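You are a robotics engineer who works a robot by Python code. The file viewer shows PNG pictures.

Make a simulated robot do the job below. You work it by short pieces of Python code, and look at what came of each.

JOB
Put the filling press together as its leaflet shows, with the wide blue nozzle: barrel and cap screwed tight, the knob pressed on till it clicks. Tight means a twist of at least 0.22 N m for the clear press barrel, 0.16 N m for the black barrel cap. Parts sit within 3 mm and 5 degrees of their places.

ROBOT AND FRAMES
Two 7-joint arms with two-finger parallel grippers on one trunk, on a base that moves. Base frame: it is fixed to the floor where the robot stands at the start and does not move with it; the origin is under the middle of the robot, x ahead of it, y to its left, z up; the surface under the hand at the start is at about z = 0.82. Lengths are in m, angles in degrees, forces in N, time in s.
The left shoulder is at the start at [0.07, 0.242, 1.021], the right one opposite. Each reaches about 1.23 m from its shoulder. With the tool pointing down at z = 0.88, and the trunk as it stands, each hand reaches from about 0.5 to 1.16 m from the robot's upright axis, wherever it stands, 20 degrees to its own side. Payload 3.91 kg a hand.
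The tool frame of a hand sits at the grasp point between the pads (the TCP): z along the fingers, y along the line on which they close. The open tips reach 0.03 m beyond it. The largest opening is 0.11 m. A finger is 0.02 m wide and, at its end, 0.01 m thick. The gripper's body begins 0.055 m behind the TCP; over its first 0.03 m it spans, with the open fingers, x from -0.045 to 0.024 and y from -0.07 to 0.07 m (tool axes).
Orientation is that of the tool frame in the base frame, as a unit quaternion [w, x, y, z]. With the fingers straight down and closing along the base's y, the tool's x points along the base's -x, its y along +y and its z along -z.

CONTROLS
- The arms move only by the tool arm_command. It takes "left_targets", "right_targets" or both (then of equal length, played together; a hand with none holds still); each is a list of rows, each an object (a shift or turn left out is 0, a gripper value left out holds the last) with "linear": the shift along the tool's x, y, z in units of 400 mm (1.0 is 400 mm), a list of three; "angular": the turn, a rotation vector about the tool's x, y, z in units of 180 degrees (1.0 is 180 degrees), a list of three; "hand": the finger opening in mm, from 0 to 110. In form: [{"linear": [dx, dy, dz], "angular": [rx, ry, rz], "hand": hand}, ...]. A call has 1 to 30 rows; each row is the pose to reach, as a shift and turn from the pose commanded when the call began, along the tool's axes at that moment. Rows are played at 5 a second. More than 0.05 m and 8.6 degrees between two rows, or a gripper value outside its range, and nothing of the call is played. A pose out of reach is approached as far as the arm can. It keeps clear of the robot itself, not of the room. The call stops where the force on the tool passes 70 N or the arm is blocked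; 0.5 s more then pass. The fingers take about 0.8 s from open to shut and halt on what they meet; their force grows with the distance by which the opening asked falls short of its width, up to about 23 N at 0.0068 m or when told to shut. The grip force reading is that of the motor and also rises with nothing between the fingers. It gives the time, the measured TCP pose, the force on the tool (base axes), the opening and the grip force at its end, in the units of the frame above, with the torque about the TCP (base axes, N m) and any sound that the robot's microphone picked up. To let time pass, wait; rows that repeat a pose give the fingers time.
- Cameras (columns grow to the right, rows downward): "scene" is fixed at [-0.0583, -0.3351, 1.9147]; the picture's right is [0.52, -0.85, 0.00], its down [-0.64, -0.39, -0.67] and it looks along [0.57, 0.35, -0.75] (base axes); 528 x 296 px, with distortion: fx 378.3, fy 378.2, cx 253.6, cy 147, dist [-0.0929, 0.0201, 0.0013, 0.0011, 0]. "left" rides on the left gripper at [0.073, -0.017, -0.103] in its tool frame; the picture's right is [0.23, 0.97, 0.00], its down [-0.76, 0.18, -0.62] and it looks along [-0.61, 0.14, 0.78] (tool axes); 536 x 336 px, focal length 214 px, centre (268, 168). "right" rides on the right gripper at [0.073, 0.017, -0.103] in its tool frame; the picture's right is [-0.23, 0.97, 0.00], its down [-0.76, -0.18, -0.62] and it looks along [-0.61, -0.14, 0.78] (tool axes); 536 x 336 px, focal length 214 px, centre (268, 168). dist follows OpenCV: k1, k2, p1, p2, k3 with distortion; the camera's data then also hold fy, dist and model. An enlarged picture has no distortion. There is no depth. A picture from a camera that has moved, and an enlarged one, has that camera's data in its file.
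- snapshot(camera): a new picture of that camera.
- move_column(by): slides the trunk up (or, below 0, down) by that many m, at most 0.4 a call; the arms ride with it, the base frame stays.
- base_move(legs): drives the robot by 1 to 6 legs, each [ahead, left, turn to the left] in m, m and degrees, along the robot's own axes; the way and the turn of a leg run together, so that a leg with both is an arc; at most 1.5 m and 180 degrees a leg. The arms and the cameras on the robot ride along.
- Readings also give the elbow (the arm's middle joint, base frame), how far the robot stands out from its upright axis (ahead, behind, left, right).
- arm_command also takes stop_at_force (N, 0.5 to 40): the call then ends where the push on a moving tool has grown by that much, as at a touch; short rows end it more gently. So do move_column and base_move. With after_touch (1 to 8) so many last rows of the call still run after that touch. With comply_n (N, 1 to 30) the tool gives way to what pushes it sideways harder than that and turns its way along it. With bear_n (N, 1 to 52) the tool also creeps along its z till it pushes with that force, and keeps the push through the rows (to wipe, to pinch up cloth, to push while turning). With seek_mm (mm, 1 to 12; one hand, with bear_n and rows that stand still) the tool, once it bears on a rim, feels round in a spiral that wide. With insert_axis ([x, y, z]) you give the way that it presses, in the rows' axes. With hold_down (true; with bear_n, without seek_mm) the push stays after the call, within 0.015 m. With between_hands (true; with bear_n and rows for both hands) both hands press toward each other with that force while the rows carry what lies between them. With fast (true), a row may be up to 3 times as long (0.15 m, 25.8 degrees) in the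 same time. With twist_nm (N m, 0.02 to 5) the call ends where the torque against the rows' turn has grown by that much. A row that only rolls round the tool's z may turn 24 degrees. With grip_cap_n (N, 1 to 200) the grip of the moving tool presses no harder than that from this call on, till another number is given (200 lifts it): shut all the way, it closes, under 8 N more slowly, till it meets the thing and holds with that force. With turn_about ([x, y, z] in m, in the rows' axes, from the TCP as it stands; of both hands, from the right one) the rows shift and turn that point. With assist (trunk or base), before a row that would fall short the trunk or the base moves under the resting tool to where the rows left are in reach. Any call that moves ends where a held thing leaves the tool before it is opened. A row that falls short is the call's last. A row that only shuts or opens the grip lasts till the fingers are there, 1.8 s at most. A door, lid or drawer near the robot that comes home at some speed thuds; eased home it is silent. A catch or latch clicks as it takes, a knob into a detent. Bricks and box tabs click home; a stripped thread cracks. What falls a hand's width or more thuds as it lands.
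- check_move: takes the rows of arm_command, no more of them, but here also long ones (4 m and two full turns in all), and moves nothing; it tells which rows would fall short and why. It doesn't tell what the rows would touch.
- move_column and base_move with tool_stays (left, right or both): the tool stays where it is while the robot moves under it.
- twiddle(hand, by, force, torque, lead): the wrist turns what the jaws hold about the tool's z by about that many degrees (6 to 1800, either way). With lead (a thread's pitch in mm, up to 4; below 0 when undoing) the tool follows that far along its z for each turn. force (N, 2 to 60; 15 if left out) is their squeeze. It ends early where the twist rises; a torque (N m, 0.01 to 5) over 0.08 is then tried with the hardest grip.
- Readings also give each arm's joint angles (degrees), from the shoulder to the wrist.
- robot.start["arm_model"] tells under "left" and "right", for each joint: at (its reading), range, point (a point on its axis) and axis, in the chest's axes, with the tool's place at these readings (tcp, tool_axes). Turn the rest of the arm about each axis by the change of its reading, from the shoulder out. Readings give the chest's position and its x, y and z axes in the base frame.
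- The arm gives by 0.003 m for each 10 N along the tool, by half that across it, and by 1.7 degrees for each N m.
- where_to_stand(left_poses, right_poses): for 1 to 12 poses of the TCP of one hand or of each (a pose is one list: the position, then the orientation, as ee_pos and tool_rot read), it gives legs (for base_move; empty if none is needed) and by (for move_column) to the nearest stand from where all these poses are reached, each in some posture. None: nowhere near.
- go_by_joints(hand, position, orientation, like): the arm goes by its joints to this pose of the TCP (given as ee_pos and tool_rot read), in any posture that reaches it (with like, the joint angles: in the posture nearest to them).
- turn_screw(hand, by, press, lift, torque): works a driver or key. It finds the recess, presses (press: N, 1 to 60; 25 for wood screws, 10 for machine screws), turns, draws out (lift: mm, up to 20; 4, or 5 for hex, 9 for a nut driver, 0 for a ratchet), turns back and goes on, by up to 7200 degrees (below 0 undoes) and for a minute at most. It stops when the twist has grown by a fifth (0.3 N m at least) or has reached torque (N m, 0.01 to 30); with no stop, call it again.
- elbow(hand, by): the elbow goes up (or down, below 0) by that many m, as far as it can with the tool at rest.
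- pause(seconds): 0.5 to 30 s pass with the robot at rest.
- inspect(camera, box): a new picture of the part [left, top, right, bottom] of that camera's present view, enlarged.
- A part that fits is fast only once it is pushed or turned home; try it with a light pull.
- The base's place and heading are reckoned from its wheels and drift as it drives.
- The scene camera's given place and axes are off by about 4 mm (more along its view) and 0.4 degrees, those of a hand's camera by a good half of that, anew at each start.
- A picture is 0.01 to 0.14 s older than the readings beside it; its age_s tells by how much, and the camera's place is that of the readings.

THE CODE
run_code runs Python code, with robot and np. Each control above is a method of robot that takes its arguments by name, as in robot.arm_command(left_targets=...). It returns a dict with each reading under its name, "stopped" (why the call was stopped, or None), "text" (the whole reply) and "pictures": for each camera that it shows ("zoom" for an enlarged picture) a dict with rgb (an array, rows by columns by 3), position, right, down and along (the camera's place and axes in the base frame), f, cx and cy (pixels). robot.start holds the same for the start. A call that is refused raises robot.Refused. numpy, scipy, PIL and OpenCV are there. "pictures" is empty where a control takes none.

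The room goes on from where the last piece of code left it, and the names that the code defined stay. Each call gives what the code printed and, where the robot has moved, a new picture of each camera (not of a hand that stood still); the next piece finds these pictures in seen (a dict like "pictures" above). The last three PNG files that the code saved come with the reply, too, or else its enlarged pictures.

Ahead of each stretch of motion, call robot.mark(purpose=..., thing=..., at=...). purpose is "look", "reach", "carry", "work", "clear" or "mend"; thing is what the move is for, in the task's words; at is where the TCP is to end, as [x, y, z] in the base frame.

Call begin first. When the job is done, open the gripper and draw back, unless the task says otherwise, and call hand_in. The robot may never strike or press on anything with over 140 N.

Request:
begin()

```text
The code runs in /workdir/runs/start0.
time_s: 0.0
left_ee_pos: [0.5567, 0.3196, 1.1248]
left_tool_rot: [-0.001, 0.0, 1.0, 0.0]
left_ft_force: [0.8, 0.5, 0.6]
left_wrist_torque: [-0.03, -0.03, 0.04]
left_width: 0.1101
left_gripper_force: 0.2
left_joint angles: [-9.4, 131.6, 28.4, 122.4, 132.1, -79.6, 42.7]
left_elbow: [0.1644, 0.6358, 1.3834]
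right_ee_pos: [0.6293, -0.1192, 1.1266]
right_tool_rot: [-0.001, 0.0, 1.0, -0.001]
right_ft_force: [0.6, -0.1, 0.0]
right_wrist_torque: [-0.03, -0.02, 0.03]
right_width: 0.1099
right_gripper_force: 0.0
right_joint angles: [98.0, 38.6, -64.3, 112.7, -71.3, 115.2, -100.3]
right_elbow: [0.5077, -0.5543, 1.0997]
trunk travel left (down, up): [-0.466, 0.474]
robot x, y, heading: [-0.0002, 0.002, -0.2]
stands out: [0.683, 0.27, 0.736, 0.645]
chest position: [0.0082, 0.0012, 1.0211]
chest axes: [[1.0, 0.0, -0.0077], [0.0, 1.0, -0.0011], [0.0077, 0.0011, 1.0]]
at 0 s; pictures: scene, right, left
```

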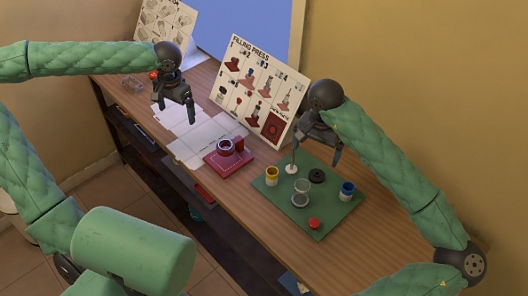

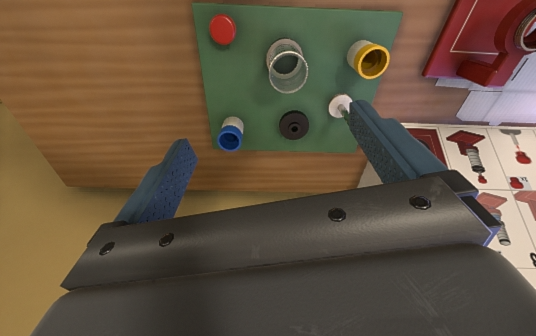

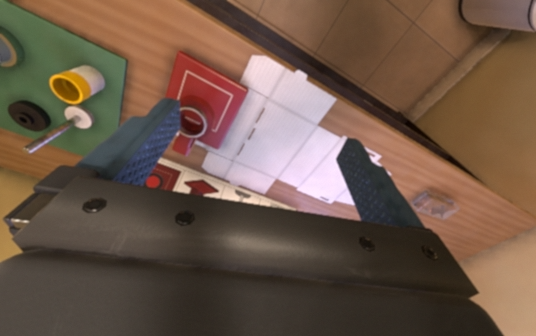

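```python
from PIL import Image
def save(p,name): Image.fromarray(np.asarray(p['rgb']).astype('uint8')).save(name)
r=robot.inspect(camera="scene",box=[200,25,320,155])
print(r['text']); z=r['pictures']['zoom']; print(z['rgb'].shape, {k:v for k,v in z.items() if k!='rgb'})
save(z,'leaf.png')
r=robot.inspect(camera="scene",box=[245,135,375,245]); save(r['pictures']['zoom'],'mat.png')
r=robot.inspect(camera="scene",box=[195,125,265,185]); save(r['pictures']['zoom'],'stand.png')
print(robot.start.keys())
```

```text
2.25 times; it has an f, cx and cy of its own
(296, 528, 3) {'position': array([-0.0583, -0.3351,  1.9147]), 'right': array([ 0.5199, -0.8542,  0.    ]), 'down': array([-0.6367, -0.3875, -0.6666]), 'along': array([ 0.5694,  0.3466, -0.7454]), 'f': 850.8, 'cx': 249.4, 'cy': 278.1, 'age_s': 0.078}
dict_keys(['stopped', 'text', 'time_s', 'left_ee_pos', 'left_tool_rot', 'left_ft_force', 'left_wrist_torque', 'left_width', 'left_gripper_force', 'left_joint angles', 'left_elbow', 'right_ee_pos', 'right_tool_rot', 'right_ft_force', 'right_wrist_torque', 'right_width', 'right_gripper_force', 'right_joint angles', 'right_elbow', 'trunk travel left (down, up)', 'robot x, y, heading', 'stands out', 'chest position', 'chest axes', 'pictures', 'arm_model'])
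at 0 s; pictures: leaf.png, mat.png, stand.png
```

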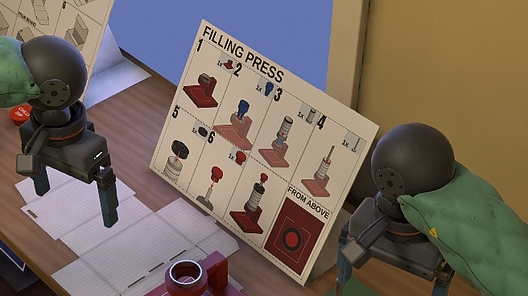

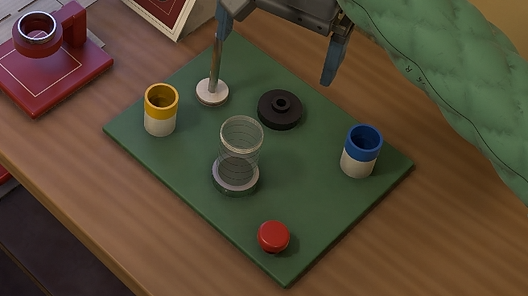

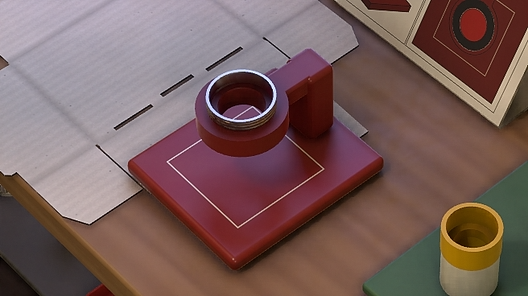

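```python
def zoom(cam,box,name=None,scale=2):
    r=robot.inspect(camera=cam,box=box); z=r['pictures']['zoom']
    if name:
        im=Image.fromarray(np.asarray(z['rgb']).astype('uint8'))
        im=im.resize((im.width*scale,im.height*scale),Image.LANCZOS); im.save(name)
    return z
a=zoom('scene',[215,40,275,90],'l1.png')
b=zoom('scene',[250,60,310,115],'l2.png')
c=zoom('scene',[208,78,268,128],'l3.png')
```

```text
at 0 s; pictures: l1.png, l2.png, l3.png
```

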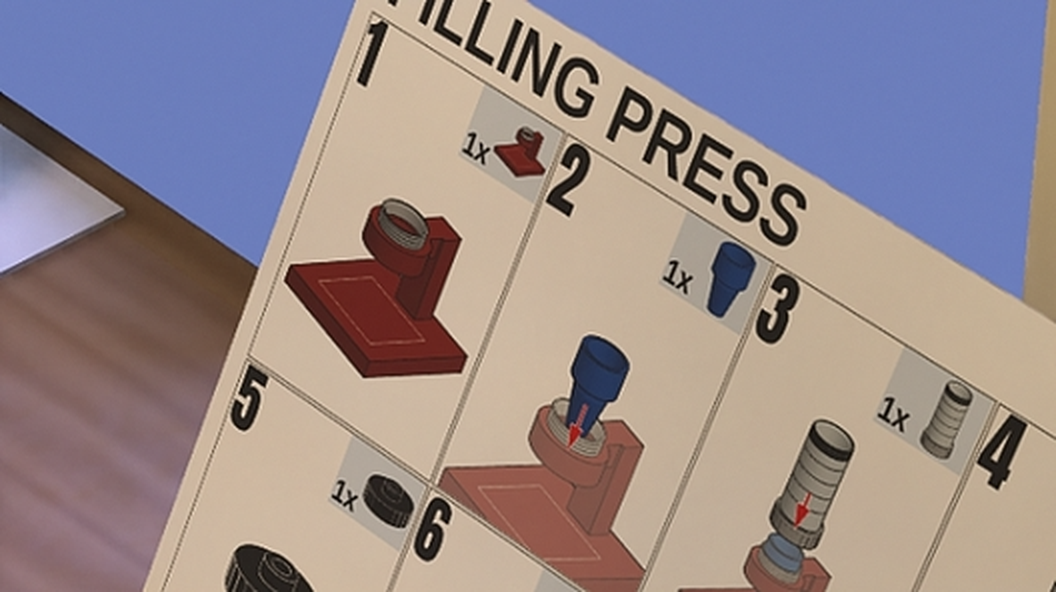

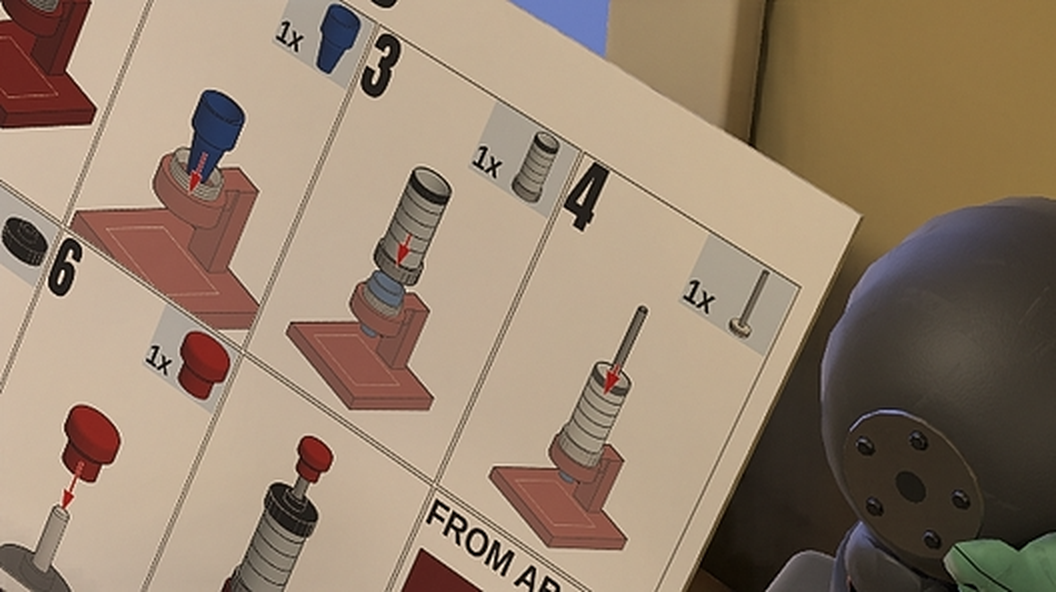

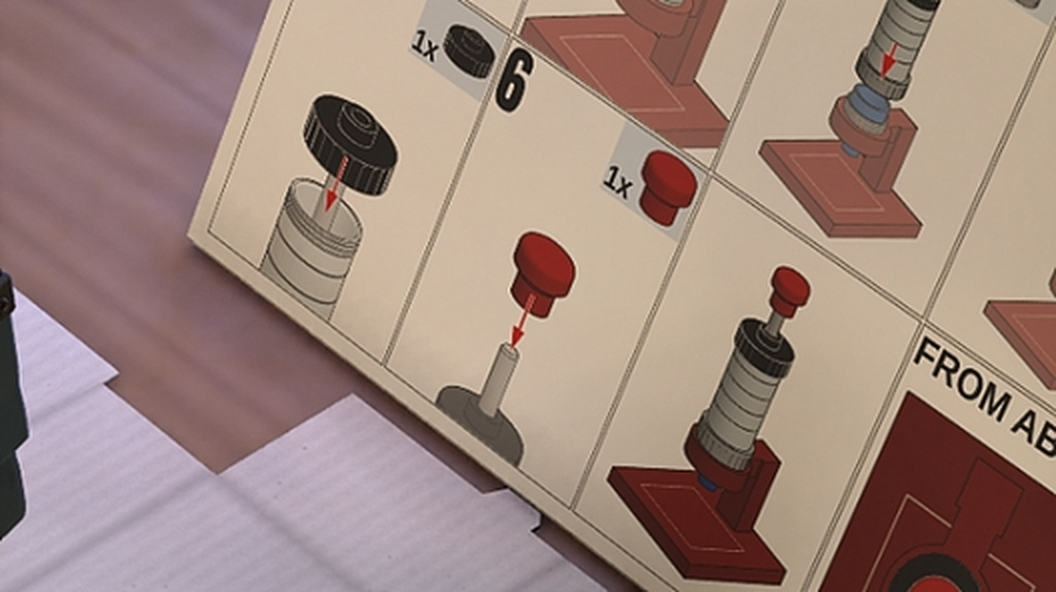

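```python
Z={}
Z['r_mat']=zoom('right',[185,0,415,160],'a.png')
Z['l_stand']=zoom('left',[140,45,270,165],'b.png')
Z['r_stand']=zoom('right',[410,0,536,100],'c.png')
for k in Z: print(k,{a:v for a,v in Z[k].items() if a!='rgb'})
print(robot.start['arm_model'])
```

```text
r_mat {'position': array([ 0.5581, -0.1027,  1.2291]), 'right': array([ 2.268e-01,  9.739e-01, -5.000e-04]), 'down': array([ 0.7619, -0.1772,  0.6229]), 'along': array([ 0.6066, -0.1417, -0.7823]), 'f': 450.1, 'cx': 200.8, 'cy': 352.8, 'age_s': 0.025}
l_stand {'position': array([0.4835, 0.3037, 1.227 ]), 'right': array([-0.226 ,  0.9741, -0.0012]), 'down': array([0.761 , 0.1773, 0.6241]), 'along': array([ 0.6081,  0.1401, -0.7814]), 'f': 600.1, 'cx': 444.4, 'cy': 344.4, 'age_s': 0.021}
r_stand {'position': array([ 0.5581, -0.1027,  1.2291]), 'right': array([ 2.268e-01,  9.739e-01, -5.000e-04]), 'down': array([ 0.7619, -0.1772,  0.6229]), 'along': array([ 0.6066, -0.1417, -0.7823]), 'f': 720.1, 'cx': -364.5, 'cy': 564.5, 'age_s': 0.025}
{'left': {'at': [-9.41, 131.58, 28.44, 122.39, 132.14, -79.63, 42.73], 'range': [[-66.0, 170.0], [-23.0, 147.0], [-147.0, 147.0], [2.0, 144.0], [-164.0, 164.0], [-115.0, 115.0], [-172.0, 172.0]], 'point': [[0.0622, 0.1548, 0.0014], [0.0622, 0.2414, 0.0015], [0.0789, 0.3627, 0.1079], [0.1524, 0.6339, 0.3644], [0.2898, 0.5444, 0.362], [0.5359, 0.3178, 0.3041], [0.5367, 0.3179, 0.2492]], 'axis': [[0.0, -1.0, -0.0011], [0.9878, 0.0002, -0.1558], [-0.1034, -0.7474, -0.6563], [0.3679, 0.5843, -0.7234], [-0.725, 0.6674, 0.1704], [-0.6786, -0.7344, -0.0108], [-0.0144, -0.0013, 0.9999]], 'slides': [False, False, False, False, False, False, False], 'tcp': [0.5386, 0.3181, 0.1142], 'tool_axes': [[-0.9999, 0.0002, -0.0144], [0.0002, 1.0, 0.0013], [0.0144, 0.0013, -0.9999]]}, 'right':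 {'at': [98.0, 38.64, -64.28, 112.72, -71.28, 115.2, -100.33], 'range': [[-66.0, 170.0], [-23.0, 147.0], [-147.0, 147.0], [2.0, 144.0], [-164.0, 164.0], [-115.0, 115.0], [-172.0, 172.0]], 'point': [[0.0622, -0.157, 0.001], [0.0622, -0.2436, 0.001], [0.1875, -0.3449, 0.0195], [0.4983, -0.5553, 0.0816], [0.5567, -0.4244, 0.1614], [0.6097, -0.1224, 0.307], [0.6105, -0.1223, 0.252]], 'axis': [[0.0, -1.0, -0.0011], [0.1468, 0.0011, -0.9892], [0.7726, -0.6246, 0.114], [-0.4003, -0.3399, 0.851], [0.1561, 0.8898, 0.4288], [-0.9837, 0.1793, -0.0139], [0.0143, 0.0009, -0.9999]], 'slides': [False, False, False, False, False, False, False], 'tcp': [0.6124, -0.1222, 0.117], 'tool_axes': [[-0.9999, 0.0, -0.0143], [0.0, 1.0, 0.0009], [0.0143, 0.0009, -0.9999]]}}
at 0 s; pictures: a.png, b.png, c.png
```

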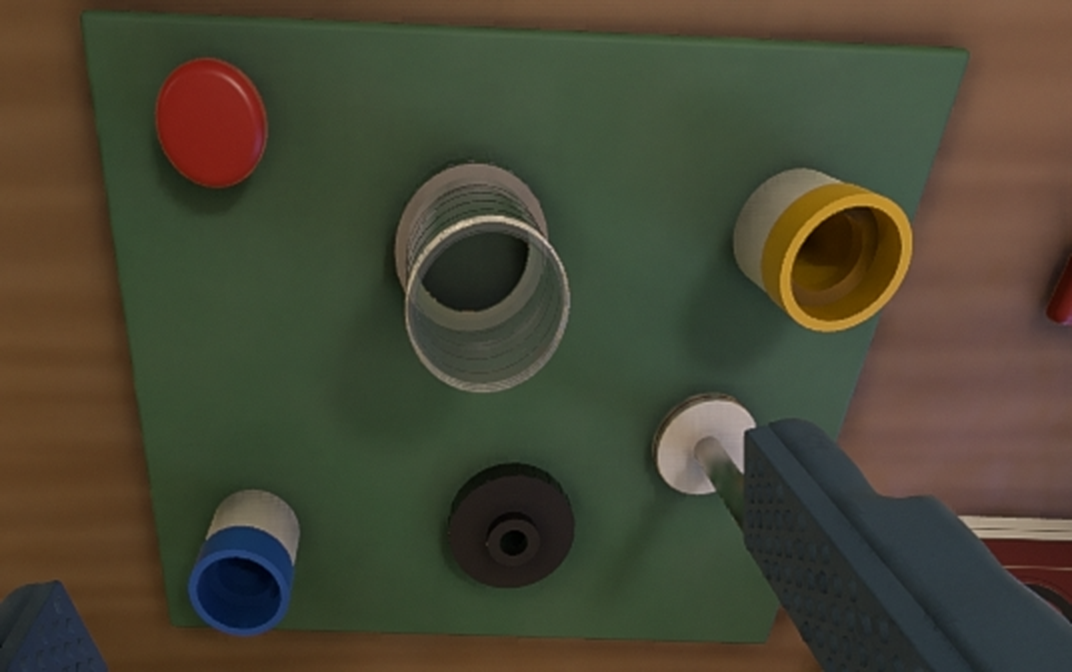

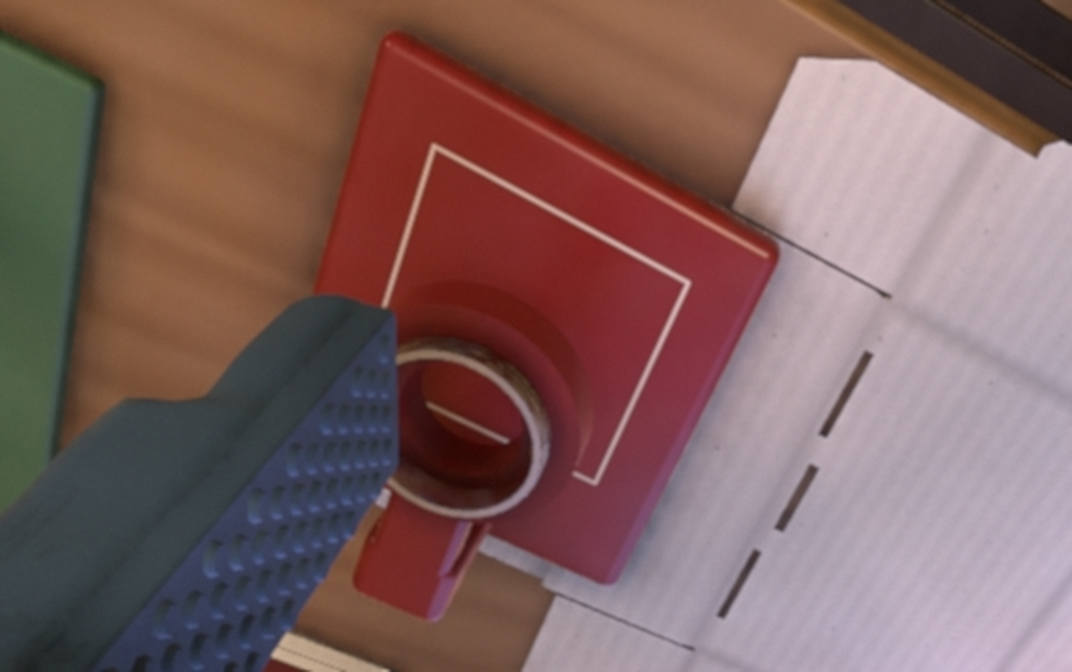

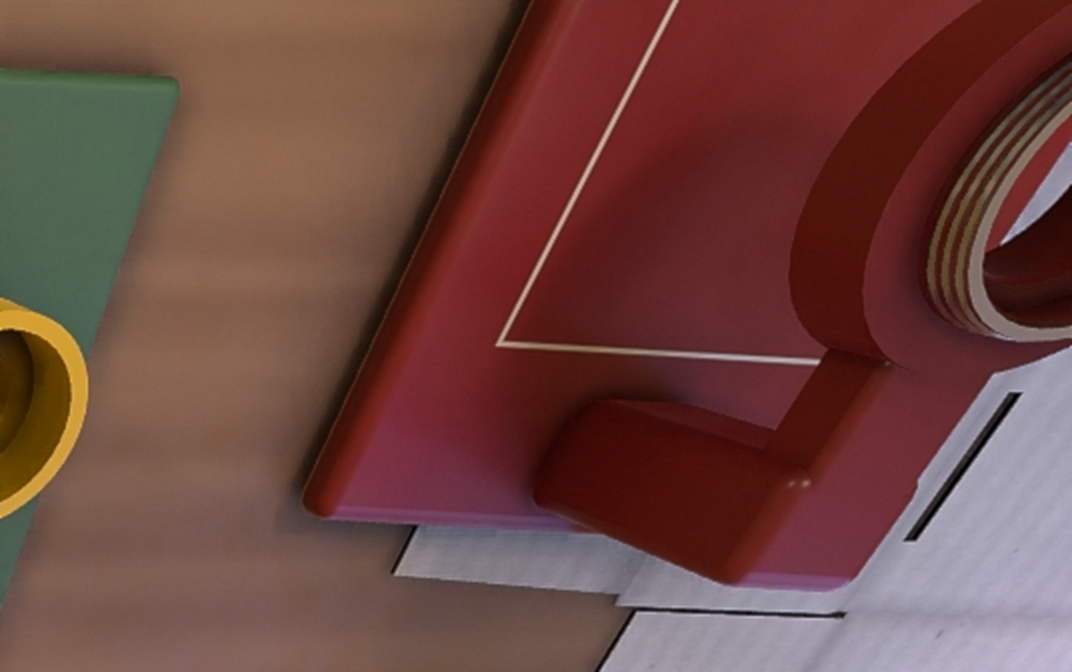

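```python
def ray(p,u,v):
    d=p['along']+p['right']*(u-p['cx'])/p['f']+p['down']*(v-p['cy'])/p.get('fy',p['f'])
    return np.array(p['position']),d/np.linalg.norm(d)
def proj(p,X):
    X=np.atleast_2d(X)-p['position']
    w=X@p['along']
    return np.c_[p['cx']+p['f']*(X@p['right'])/w, p['cy']+p.get('fy',p['f'])*(X@p['down'])/w]
def onz(p,u,v,z):
    o,d=ray(p,u,v); return o+d*(z-o[2])/d[2]
def tri(*obs):
    A=np.zeros((3,3));b=np.zeros(3);R=[]
    for p,u,v in obs:
        o,d=ray(p,u,v);M=np.eye(3)-np.outer(d,d);A+=M;b+=M@o;R.append((o,M))
    X=np.linalg.solve(A,b)
    return X,[float(np.linalg.norm(M@(X-o))) for o,M in R]
Z['s_blue']=zoom('scene',[300,162,368,210],'a.png')
Z['s_bar']=zoom('scene',[275,180,340,230],'b.png')
Z['s_pl']=zoom('scene',[255,140,330,190],'c.png')
Z['s_stand']=zoom('scene',[195,130,265,180])
for k in Z: print(k,Z[k]['f'],Z[k]['cx'],Z[k]['cy'])
```

```text
r_mat 450.1 200.8 352.8
l_stand 600.1 444.4 344.4
r_stand 720.1 -364.5 564.5
s_blue 2308.8 -230.4 -91.9
s_bar 2215.3 -53.7 -193.6
s_pl 2231.0 33.6 41.4
s_stand 2231.0 403.6 100.8
at 0 s; pictures: a.png, b.png, c.png
```

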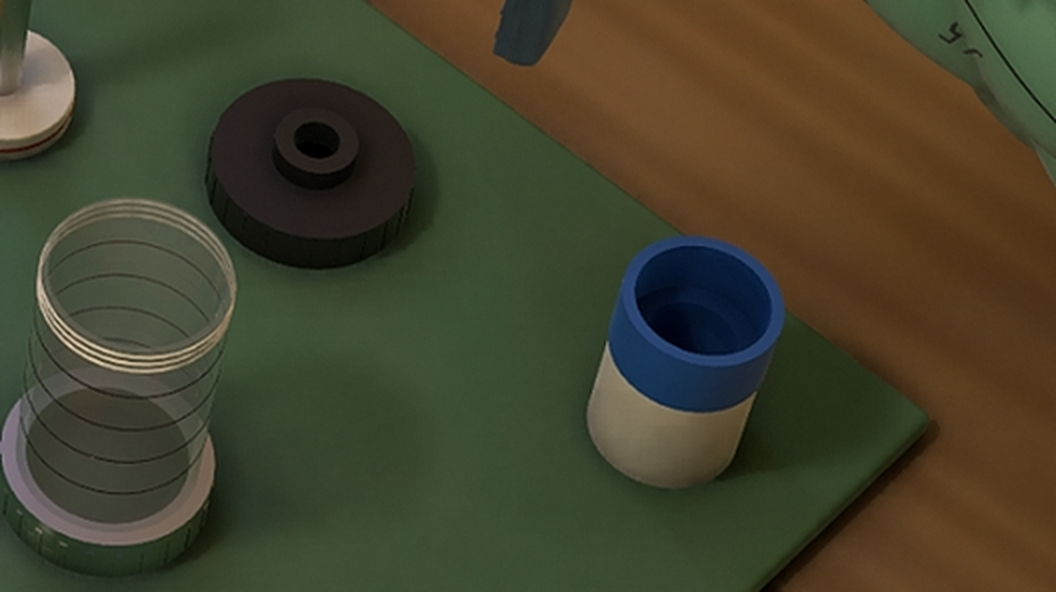

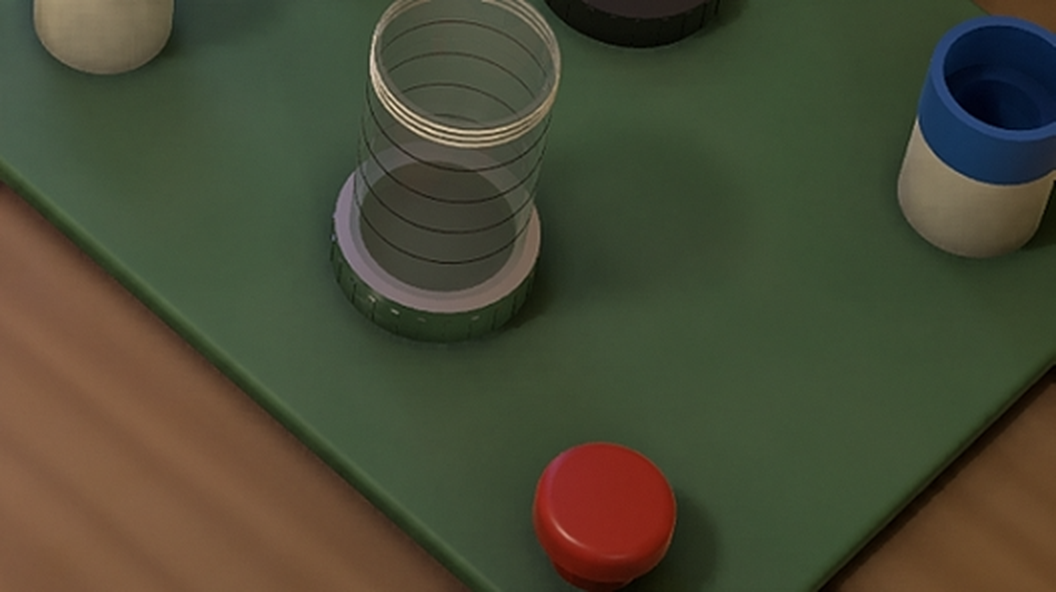

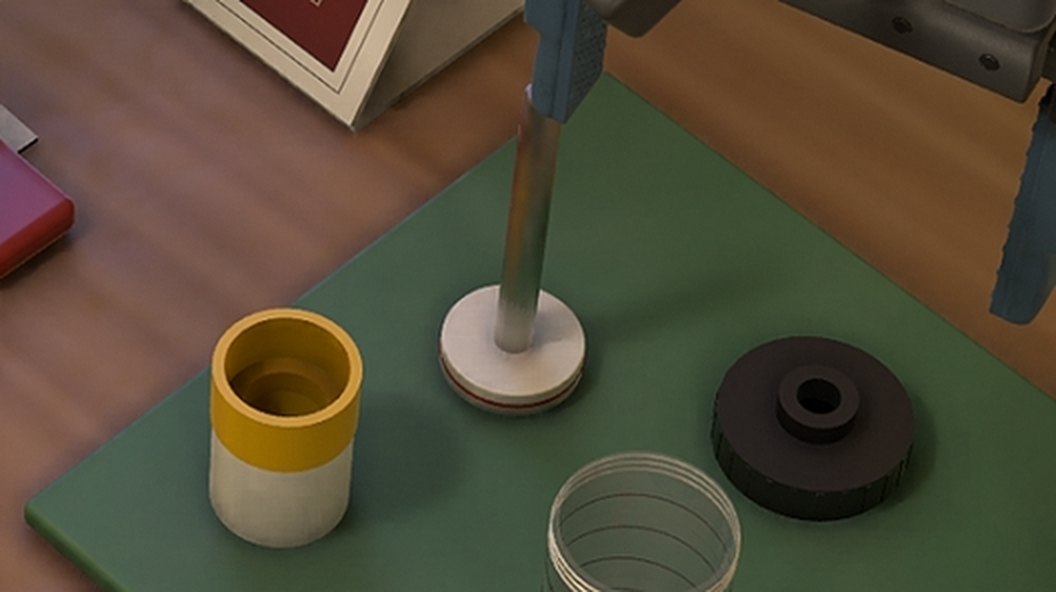

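```python
def T(*o): 
    X,e=tri(*[(Z[k],u/2,v/2) for k,u,v in o]); return np.round(X,4),np.round(e,4)
print('blue top',T(('s_blue',703,301),('r_mat',240,592)))
print('cap hole',T(('s_blue',316,140),('r_mat',513,542)))
print('barrel top',T(('s_blue',137,277),('r_mat',488,305)))
print('knob top',T(('s_bar',606,499),('r_mat',211,126)))
print('yellow top',T(('s_pl',287,367),('r_mat',846,263)))
print('plunger disc',T(('s_pl',513,341),('r_mat',707,447)))
print('mat corner',T(('s_pl',27,507),('r_mat',968,50)))
print('mat corner',T(('s_blue',928,415),('r_mat',171,626)))
print('mat corner',T(('s_pl',27,507),('l_stand',102,80)))
print('mat corner',T(('r_mat',968,50),('l_stand',102,80)))
def show(k,name,scale=2):
    z=Z[k] if isinstance(k,str) else k
    im=Image.fromarray(np.asarray(z['rgb']).astype('uint8')); im.resize((im.width*scale,im.height*scale),Image.LANCZOS).save(name)
show('s_stand','a.png')
Z['l_pl']=zoom('left',[0,60,130,165],'b.png')
```

```text
blue top (array([ 0.7463, -0.2207,  0.8813]), array([0.0015, 0.0015]))
cap hole (array([ 0.7726, -0.0973,  0.8406]), array([0.0009, 0.0009]))
barrel top (array([ 0.6417, -0.094 ,  0.923 ]), array([0.0001, 0.0001]))
knob top (array([ 0.5793, -0.1766,  0.8502]), array([0.0011, 0.0011]))
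yellow top (array([0.6667, 0.0314, 0.8848]), array([0.0006, 0.0006]))
plunger disc (array([ 0.7524, -0.0032,  0.8272]), array([0.0006, 0.0006]))
mat corner (array([0.6217, 0.0934, 0.8243]), array([0.0004, 0.0004]))
mat corner (array([ 0.7895, -0.284 ,  0.822 ]), array([0.0024, 0.0024]))
mat corner (array([0.6177, 0.0907, 0.83  ]), array([0.0002, 0.0002]))
mat corner (array([0.6193, 0.0907, 0.8297]), array([0.0016, 0.0016]))
at 0 s; pictures: a.png, b.png
```

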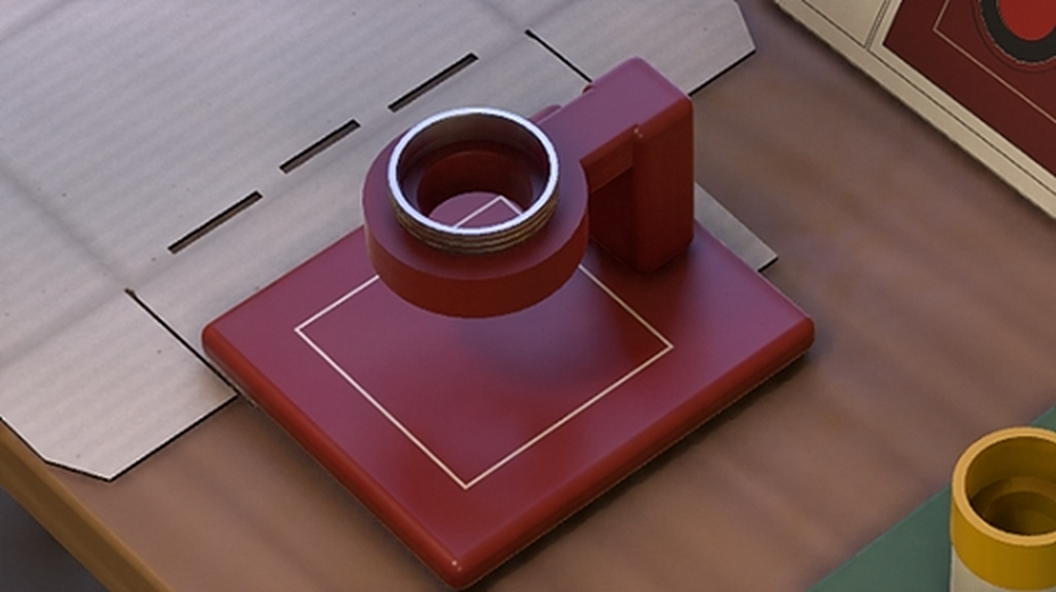

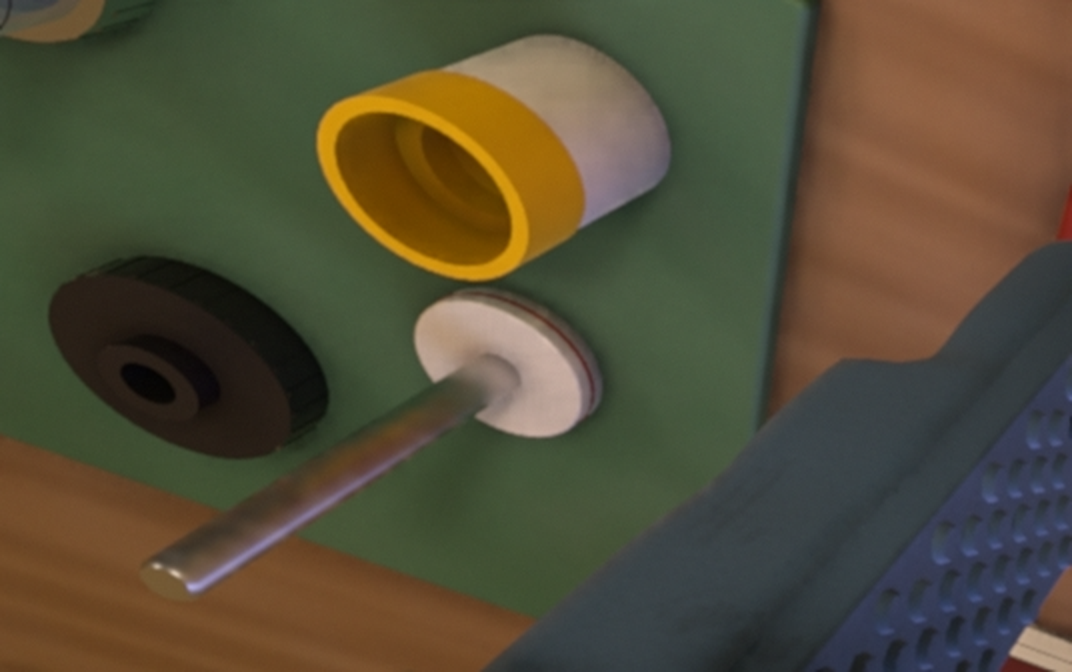

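```python
print('ring',T(('s_stand',473,171),('l_stand',457,433)))
print('sq near-right',T(('s_stand',466,487),('l_stand',434,147)))
print('sq near-left',T(('s_stand',297,329),('l_stand',688,283)))
print('sq far-left',T(('s_stand',503,197),('l_stand',595,482)))
print('sq far-right',T(('s_stand',672,347),('r_stand',500,344)))
print('yellow',T(('s_pl',287,367),('l_pl',422,187)),T(('r_mat',846,263),('l_pl',422,187)))
print('cap',T(('s_blue',316,140),('l_pl',148,383)),T(('r_mat',513,542),('l_pl',148,383)))
print('disc',T(('s_pl',513,341),('l_pl',498,366)),T(('r_mat',707,447),('l_pl',498,366)))
for z in [0.94,0.95,0.96,0.97,0.98]: print(z,onz(Z['l_pl'],165/2,582/2,z))
Z['s_all']=zoom('scene',[150,20,380,250],'a.png')
Z['s_leaf']=zoom('scene',[200,25,320,155],'b.png')
```

```text
ring (array([0.6607, 0.2202, 0.9192]), array([0.0003, 0.0003]))
sq near-right (array([0.6093, 0.1921, 0.8412]), array([0.0014, 0.0014]))
sq near-left (array([0.6326, 0.2721, 0.8429]), array([0.0013, 0.0013]))
sq far-left (array([0.7123, 0.2482, 0.843 ]), array([0.001, 0.001]))
sq far-right (array([0.6927, 0.1724, 0.8348]), array([0.001, 0.001]))
yellow (array([0.6603, 0.0271, 0.8952]), array([0.001, 0.001])) (array([0.6621, 0.0272, 0.8963]), array([0.0011, 0.0011]))
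cap (array([ 0.7599, -0.1006,  0.8586]), array([0.0016, 0.0016])) (array([ 0.7604, -0.0983,  0.862 ]), array([0.0009, 0.0009]))
disc (array([ 0.7394, -0.0096,  0.8467]), array([0.0012, 0.0012])) (array([ 0.7404, -0.0084,  0.8493]), array([0.0011, 0.0011]))
0.94 [ 0.76123332 -0.03353248  0.94      ]
0.95 [ 0.7515562  -0.02178222  0.95      ]
0.96 [ 0.74187908 -0.01003196  0.96      ]
0.97 [0.73220196 0.0017183  0.97      ]
0.98 [0.72252484 0.01346857 0.98      ]
at 0 s; pictures: a.png, b.png
```

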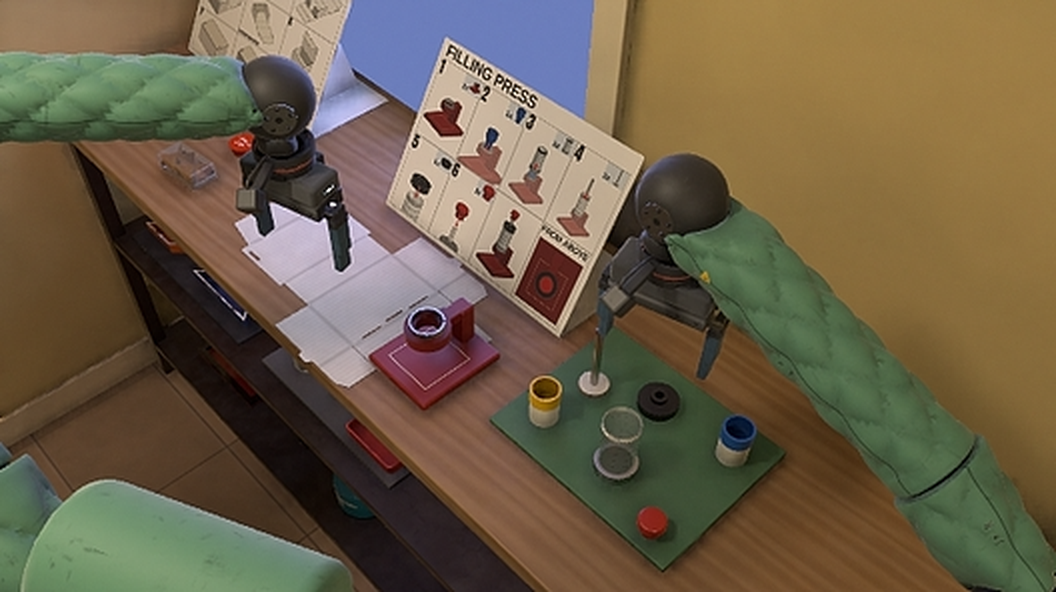

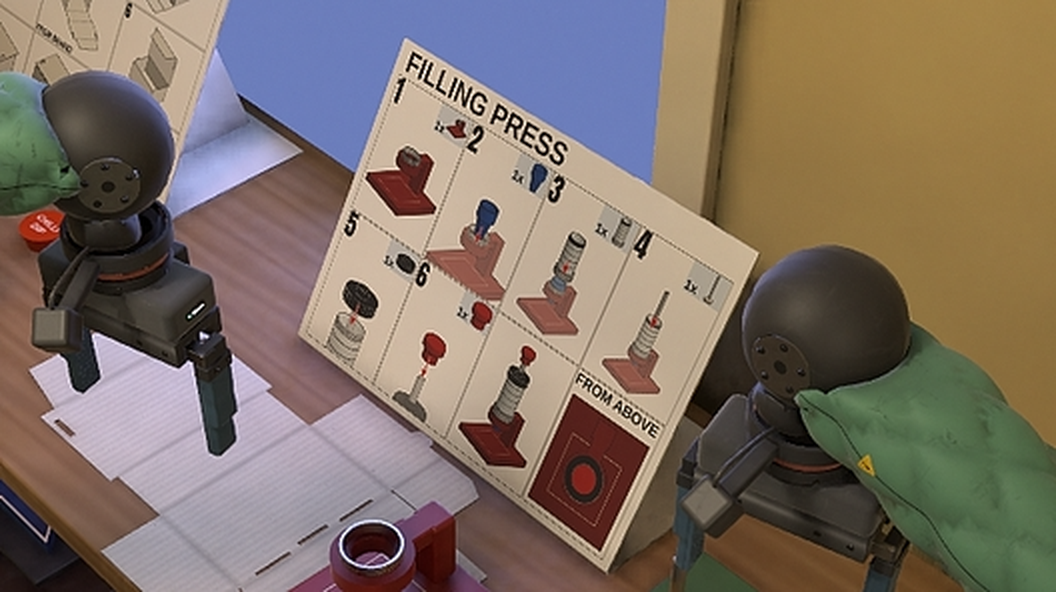

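```python
Z['r_f1']=zoom('right',[110,125,230,225],'a.png')
Z['r_f2']=zoom('right',[330,90,450,190],'b.png')
Z['s_rh']=zoom('scene',[280,110,360,175],'c.png')
from scipy.spatial.transform import Rotation as Rot
def Rq(q): return Rot.from_quat([q[1],q[2],q[3],q[0]]).as_matrix()
S=robot.start
pR=np.array(S['right_ee_pos']);RR=Rq(S['right_tool_rot'])
print(S['right_ee_pos'],S['right_tool_rot'])
for k,sy in (('r_f1',-1),('r_f2',1),('s_rh',-1),('s_rh',1)):
    for x in (-0.01,0.01):
        for z in (0.03,0,-0.03):
            print(k,x,z,np.round(2*proj(Z[k],pR+RR@np.array([x,sy*0.055,z]))[0]))
```

```text
[0.6293, -0.1192, 1.1266] [-0.001, 0.0, 1.0, -0.001]
r_f1 -0.01 0.03 [742. 218.]
r_f1 -0.01 0 [666. 400.]
r_f1 -0.01 -0.03 [560. 655.]
r_f1 0.01 0.03 [662.  67.]
r_f1 0.01 0 [565. 238.]
r_f1 0.01 -0.03 [423. 487.]
r_f2 -0.01 0.03 [262. 255.]
r_f2 -0.01 0 [366. 421.]
r_f2 -0.01 -0.03 [518. 665.]
r_f2 0.01 0.03 [263.  69.]
r_f2 0.01 0 [378. 214.]
r_f2 0.01 -0.03 [554. 437.]
s_rh -0.01 0.03 [649. 463.]
s_rh -0.01 0 [664. 399.]
s_rh -0.01 -0.03 [680. 333.]
s_rh 0.01 0.03 [623. 505.]
s_rh 0.01 0 [638. 442.]
s_rh 0.01 -0.03 [654. 376.]
s_rh -0.01 0.03 [331. 326.]
s_rh -0.01 0 [340. 262.]
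s_rh -0.01 -0.03 [348. 196.]
s_rh 0.01 0.03 [303. 366.]
s_rh 0.01 0 [311. 302.]
s_rh 0.01 -0.03 [319. 236.]
at 0 s; pictures: a.png, b.png, c.png
```

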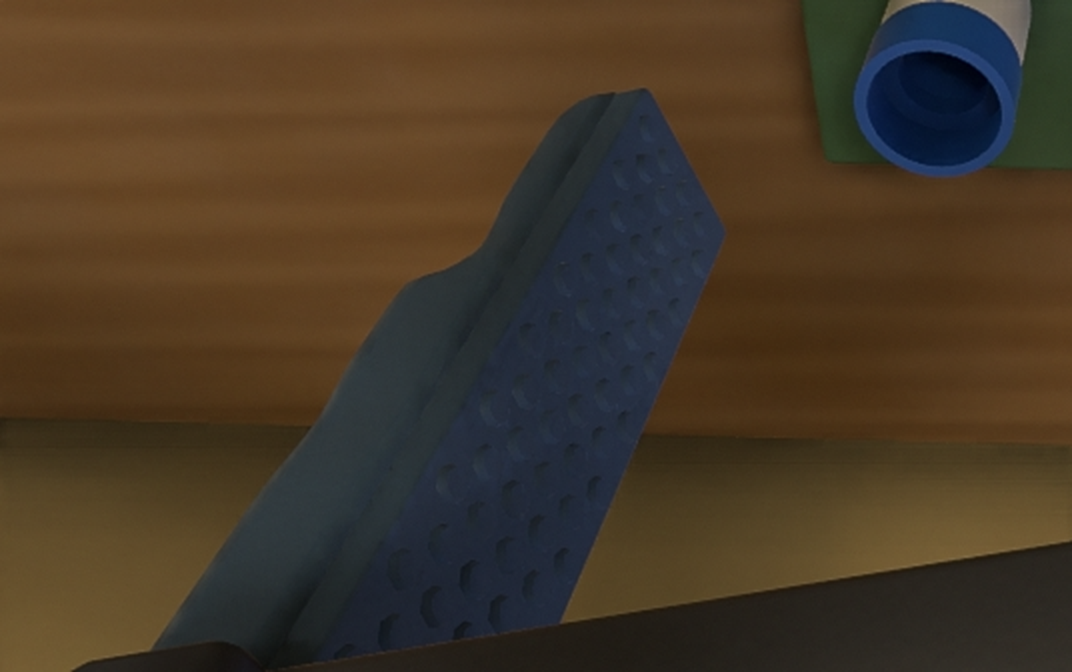

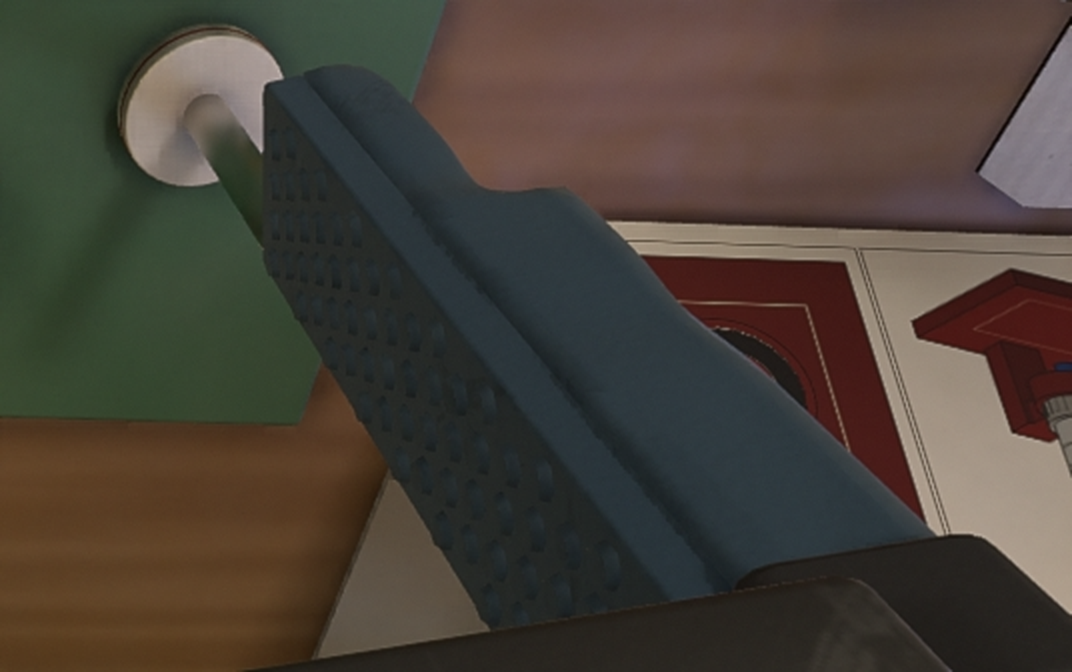

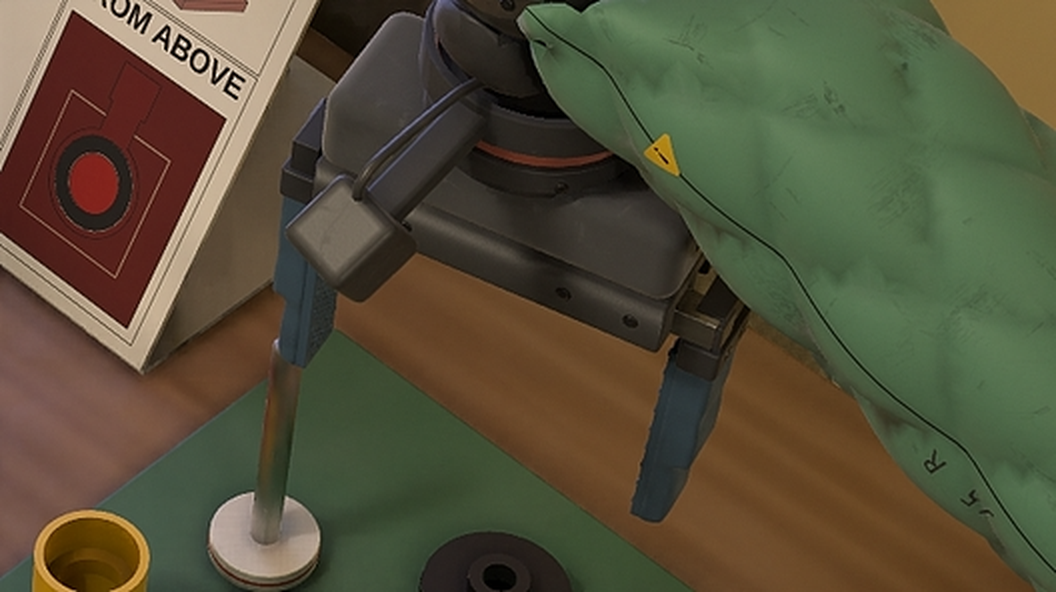

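```python
Z['l_f1']=zoom('left',[90,85,210,185],'a.png')
Z['l_f2']=zoom('left',[310,125,430,225],'b.png')
Z['s_lh']=zoom('scene',[140,80,220,135],'c.png')
pL=np.array(S['left_ee_pos']);RL=Rq(S['left_tool_rot'])
for k,sy in (('l_f1',-1),('l_f2',1),('s_lh',-1),('s_lh',1)):
    for x in (-0.01,0.01):
        for z in (0.03,):
            print(k,x,z,np.round(2*proj(Z[k],pL+RL@np.array([x,sy*0.055,z]))[0]))
```

```text
l_f1 -0.01 0.03 [779. 304.]
l_f1 0.01 0.03 [777. 120.]
l_f2 -0.01 0.03 [294. 230.]
l_f2 0.01 0.03 [373.  81.]
s_lh -0.01 0.03 [676. 434.]
s_lh 0.01 0.03 [634. 475.]
s_lh -0.01 0.03 [386. 302.]
s_lh 0.01 0.03 [342. 341.]
at 0 s; pictures: a.png, b.png, c.png
```

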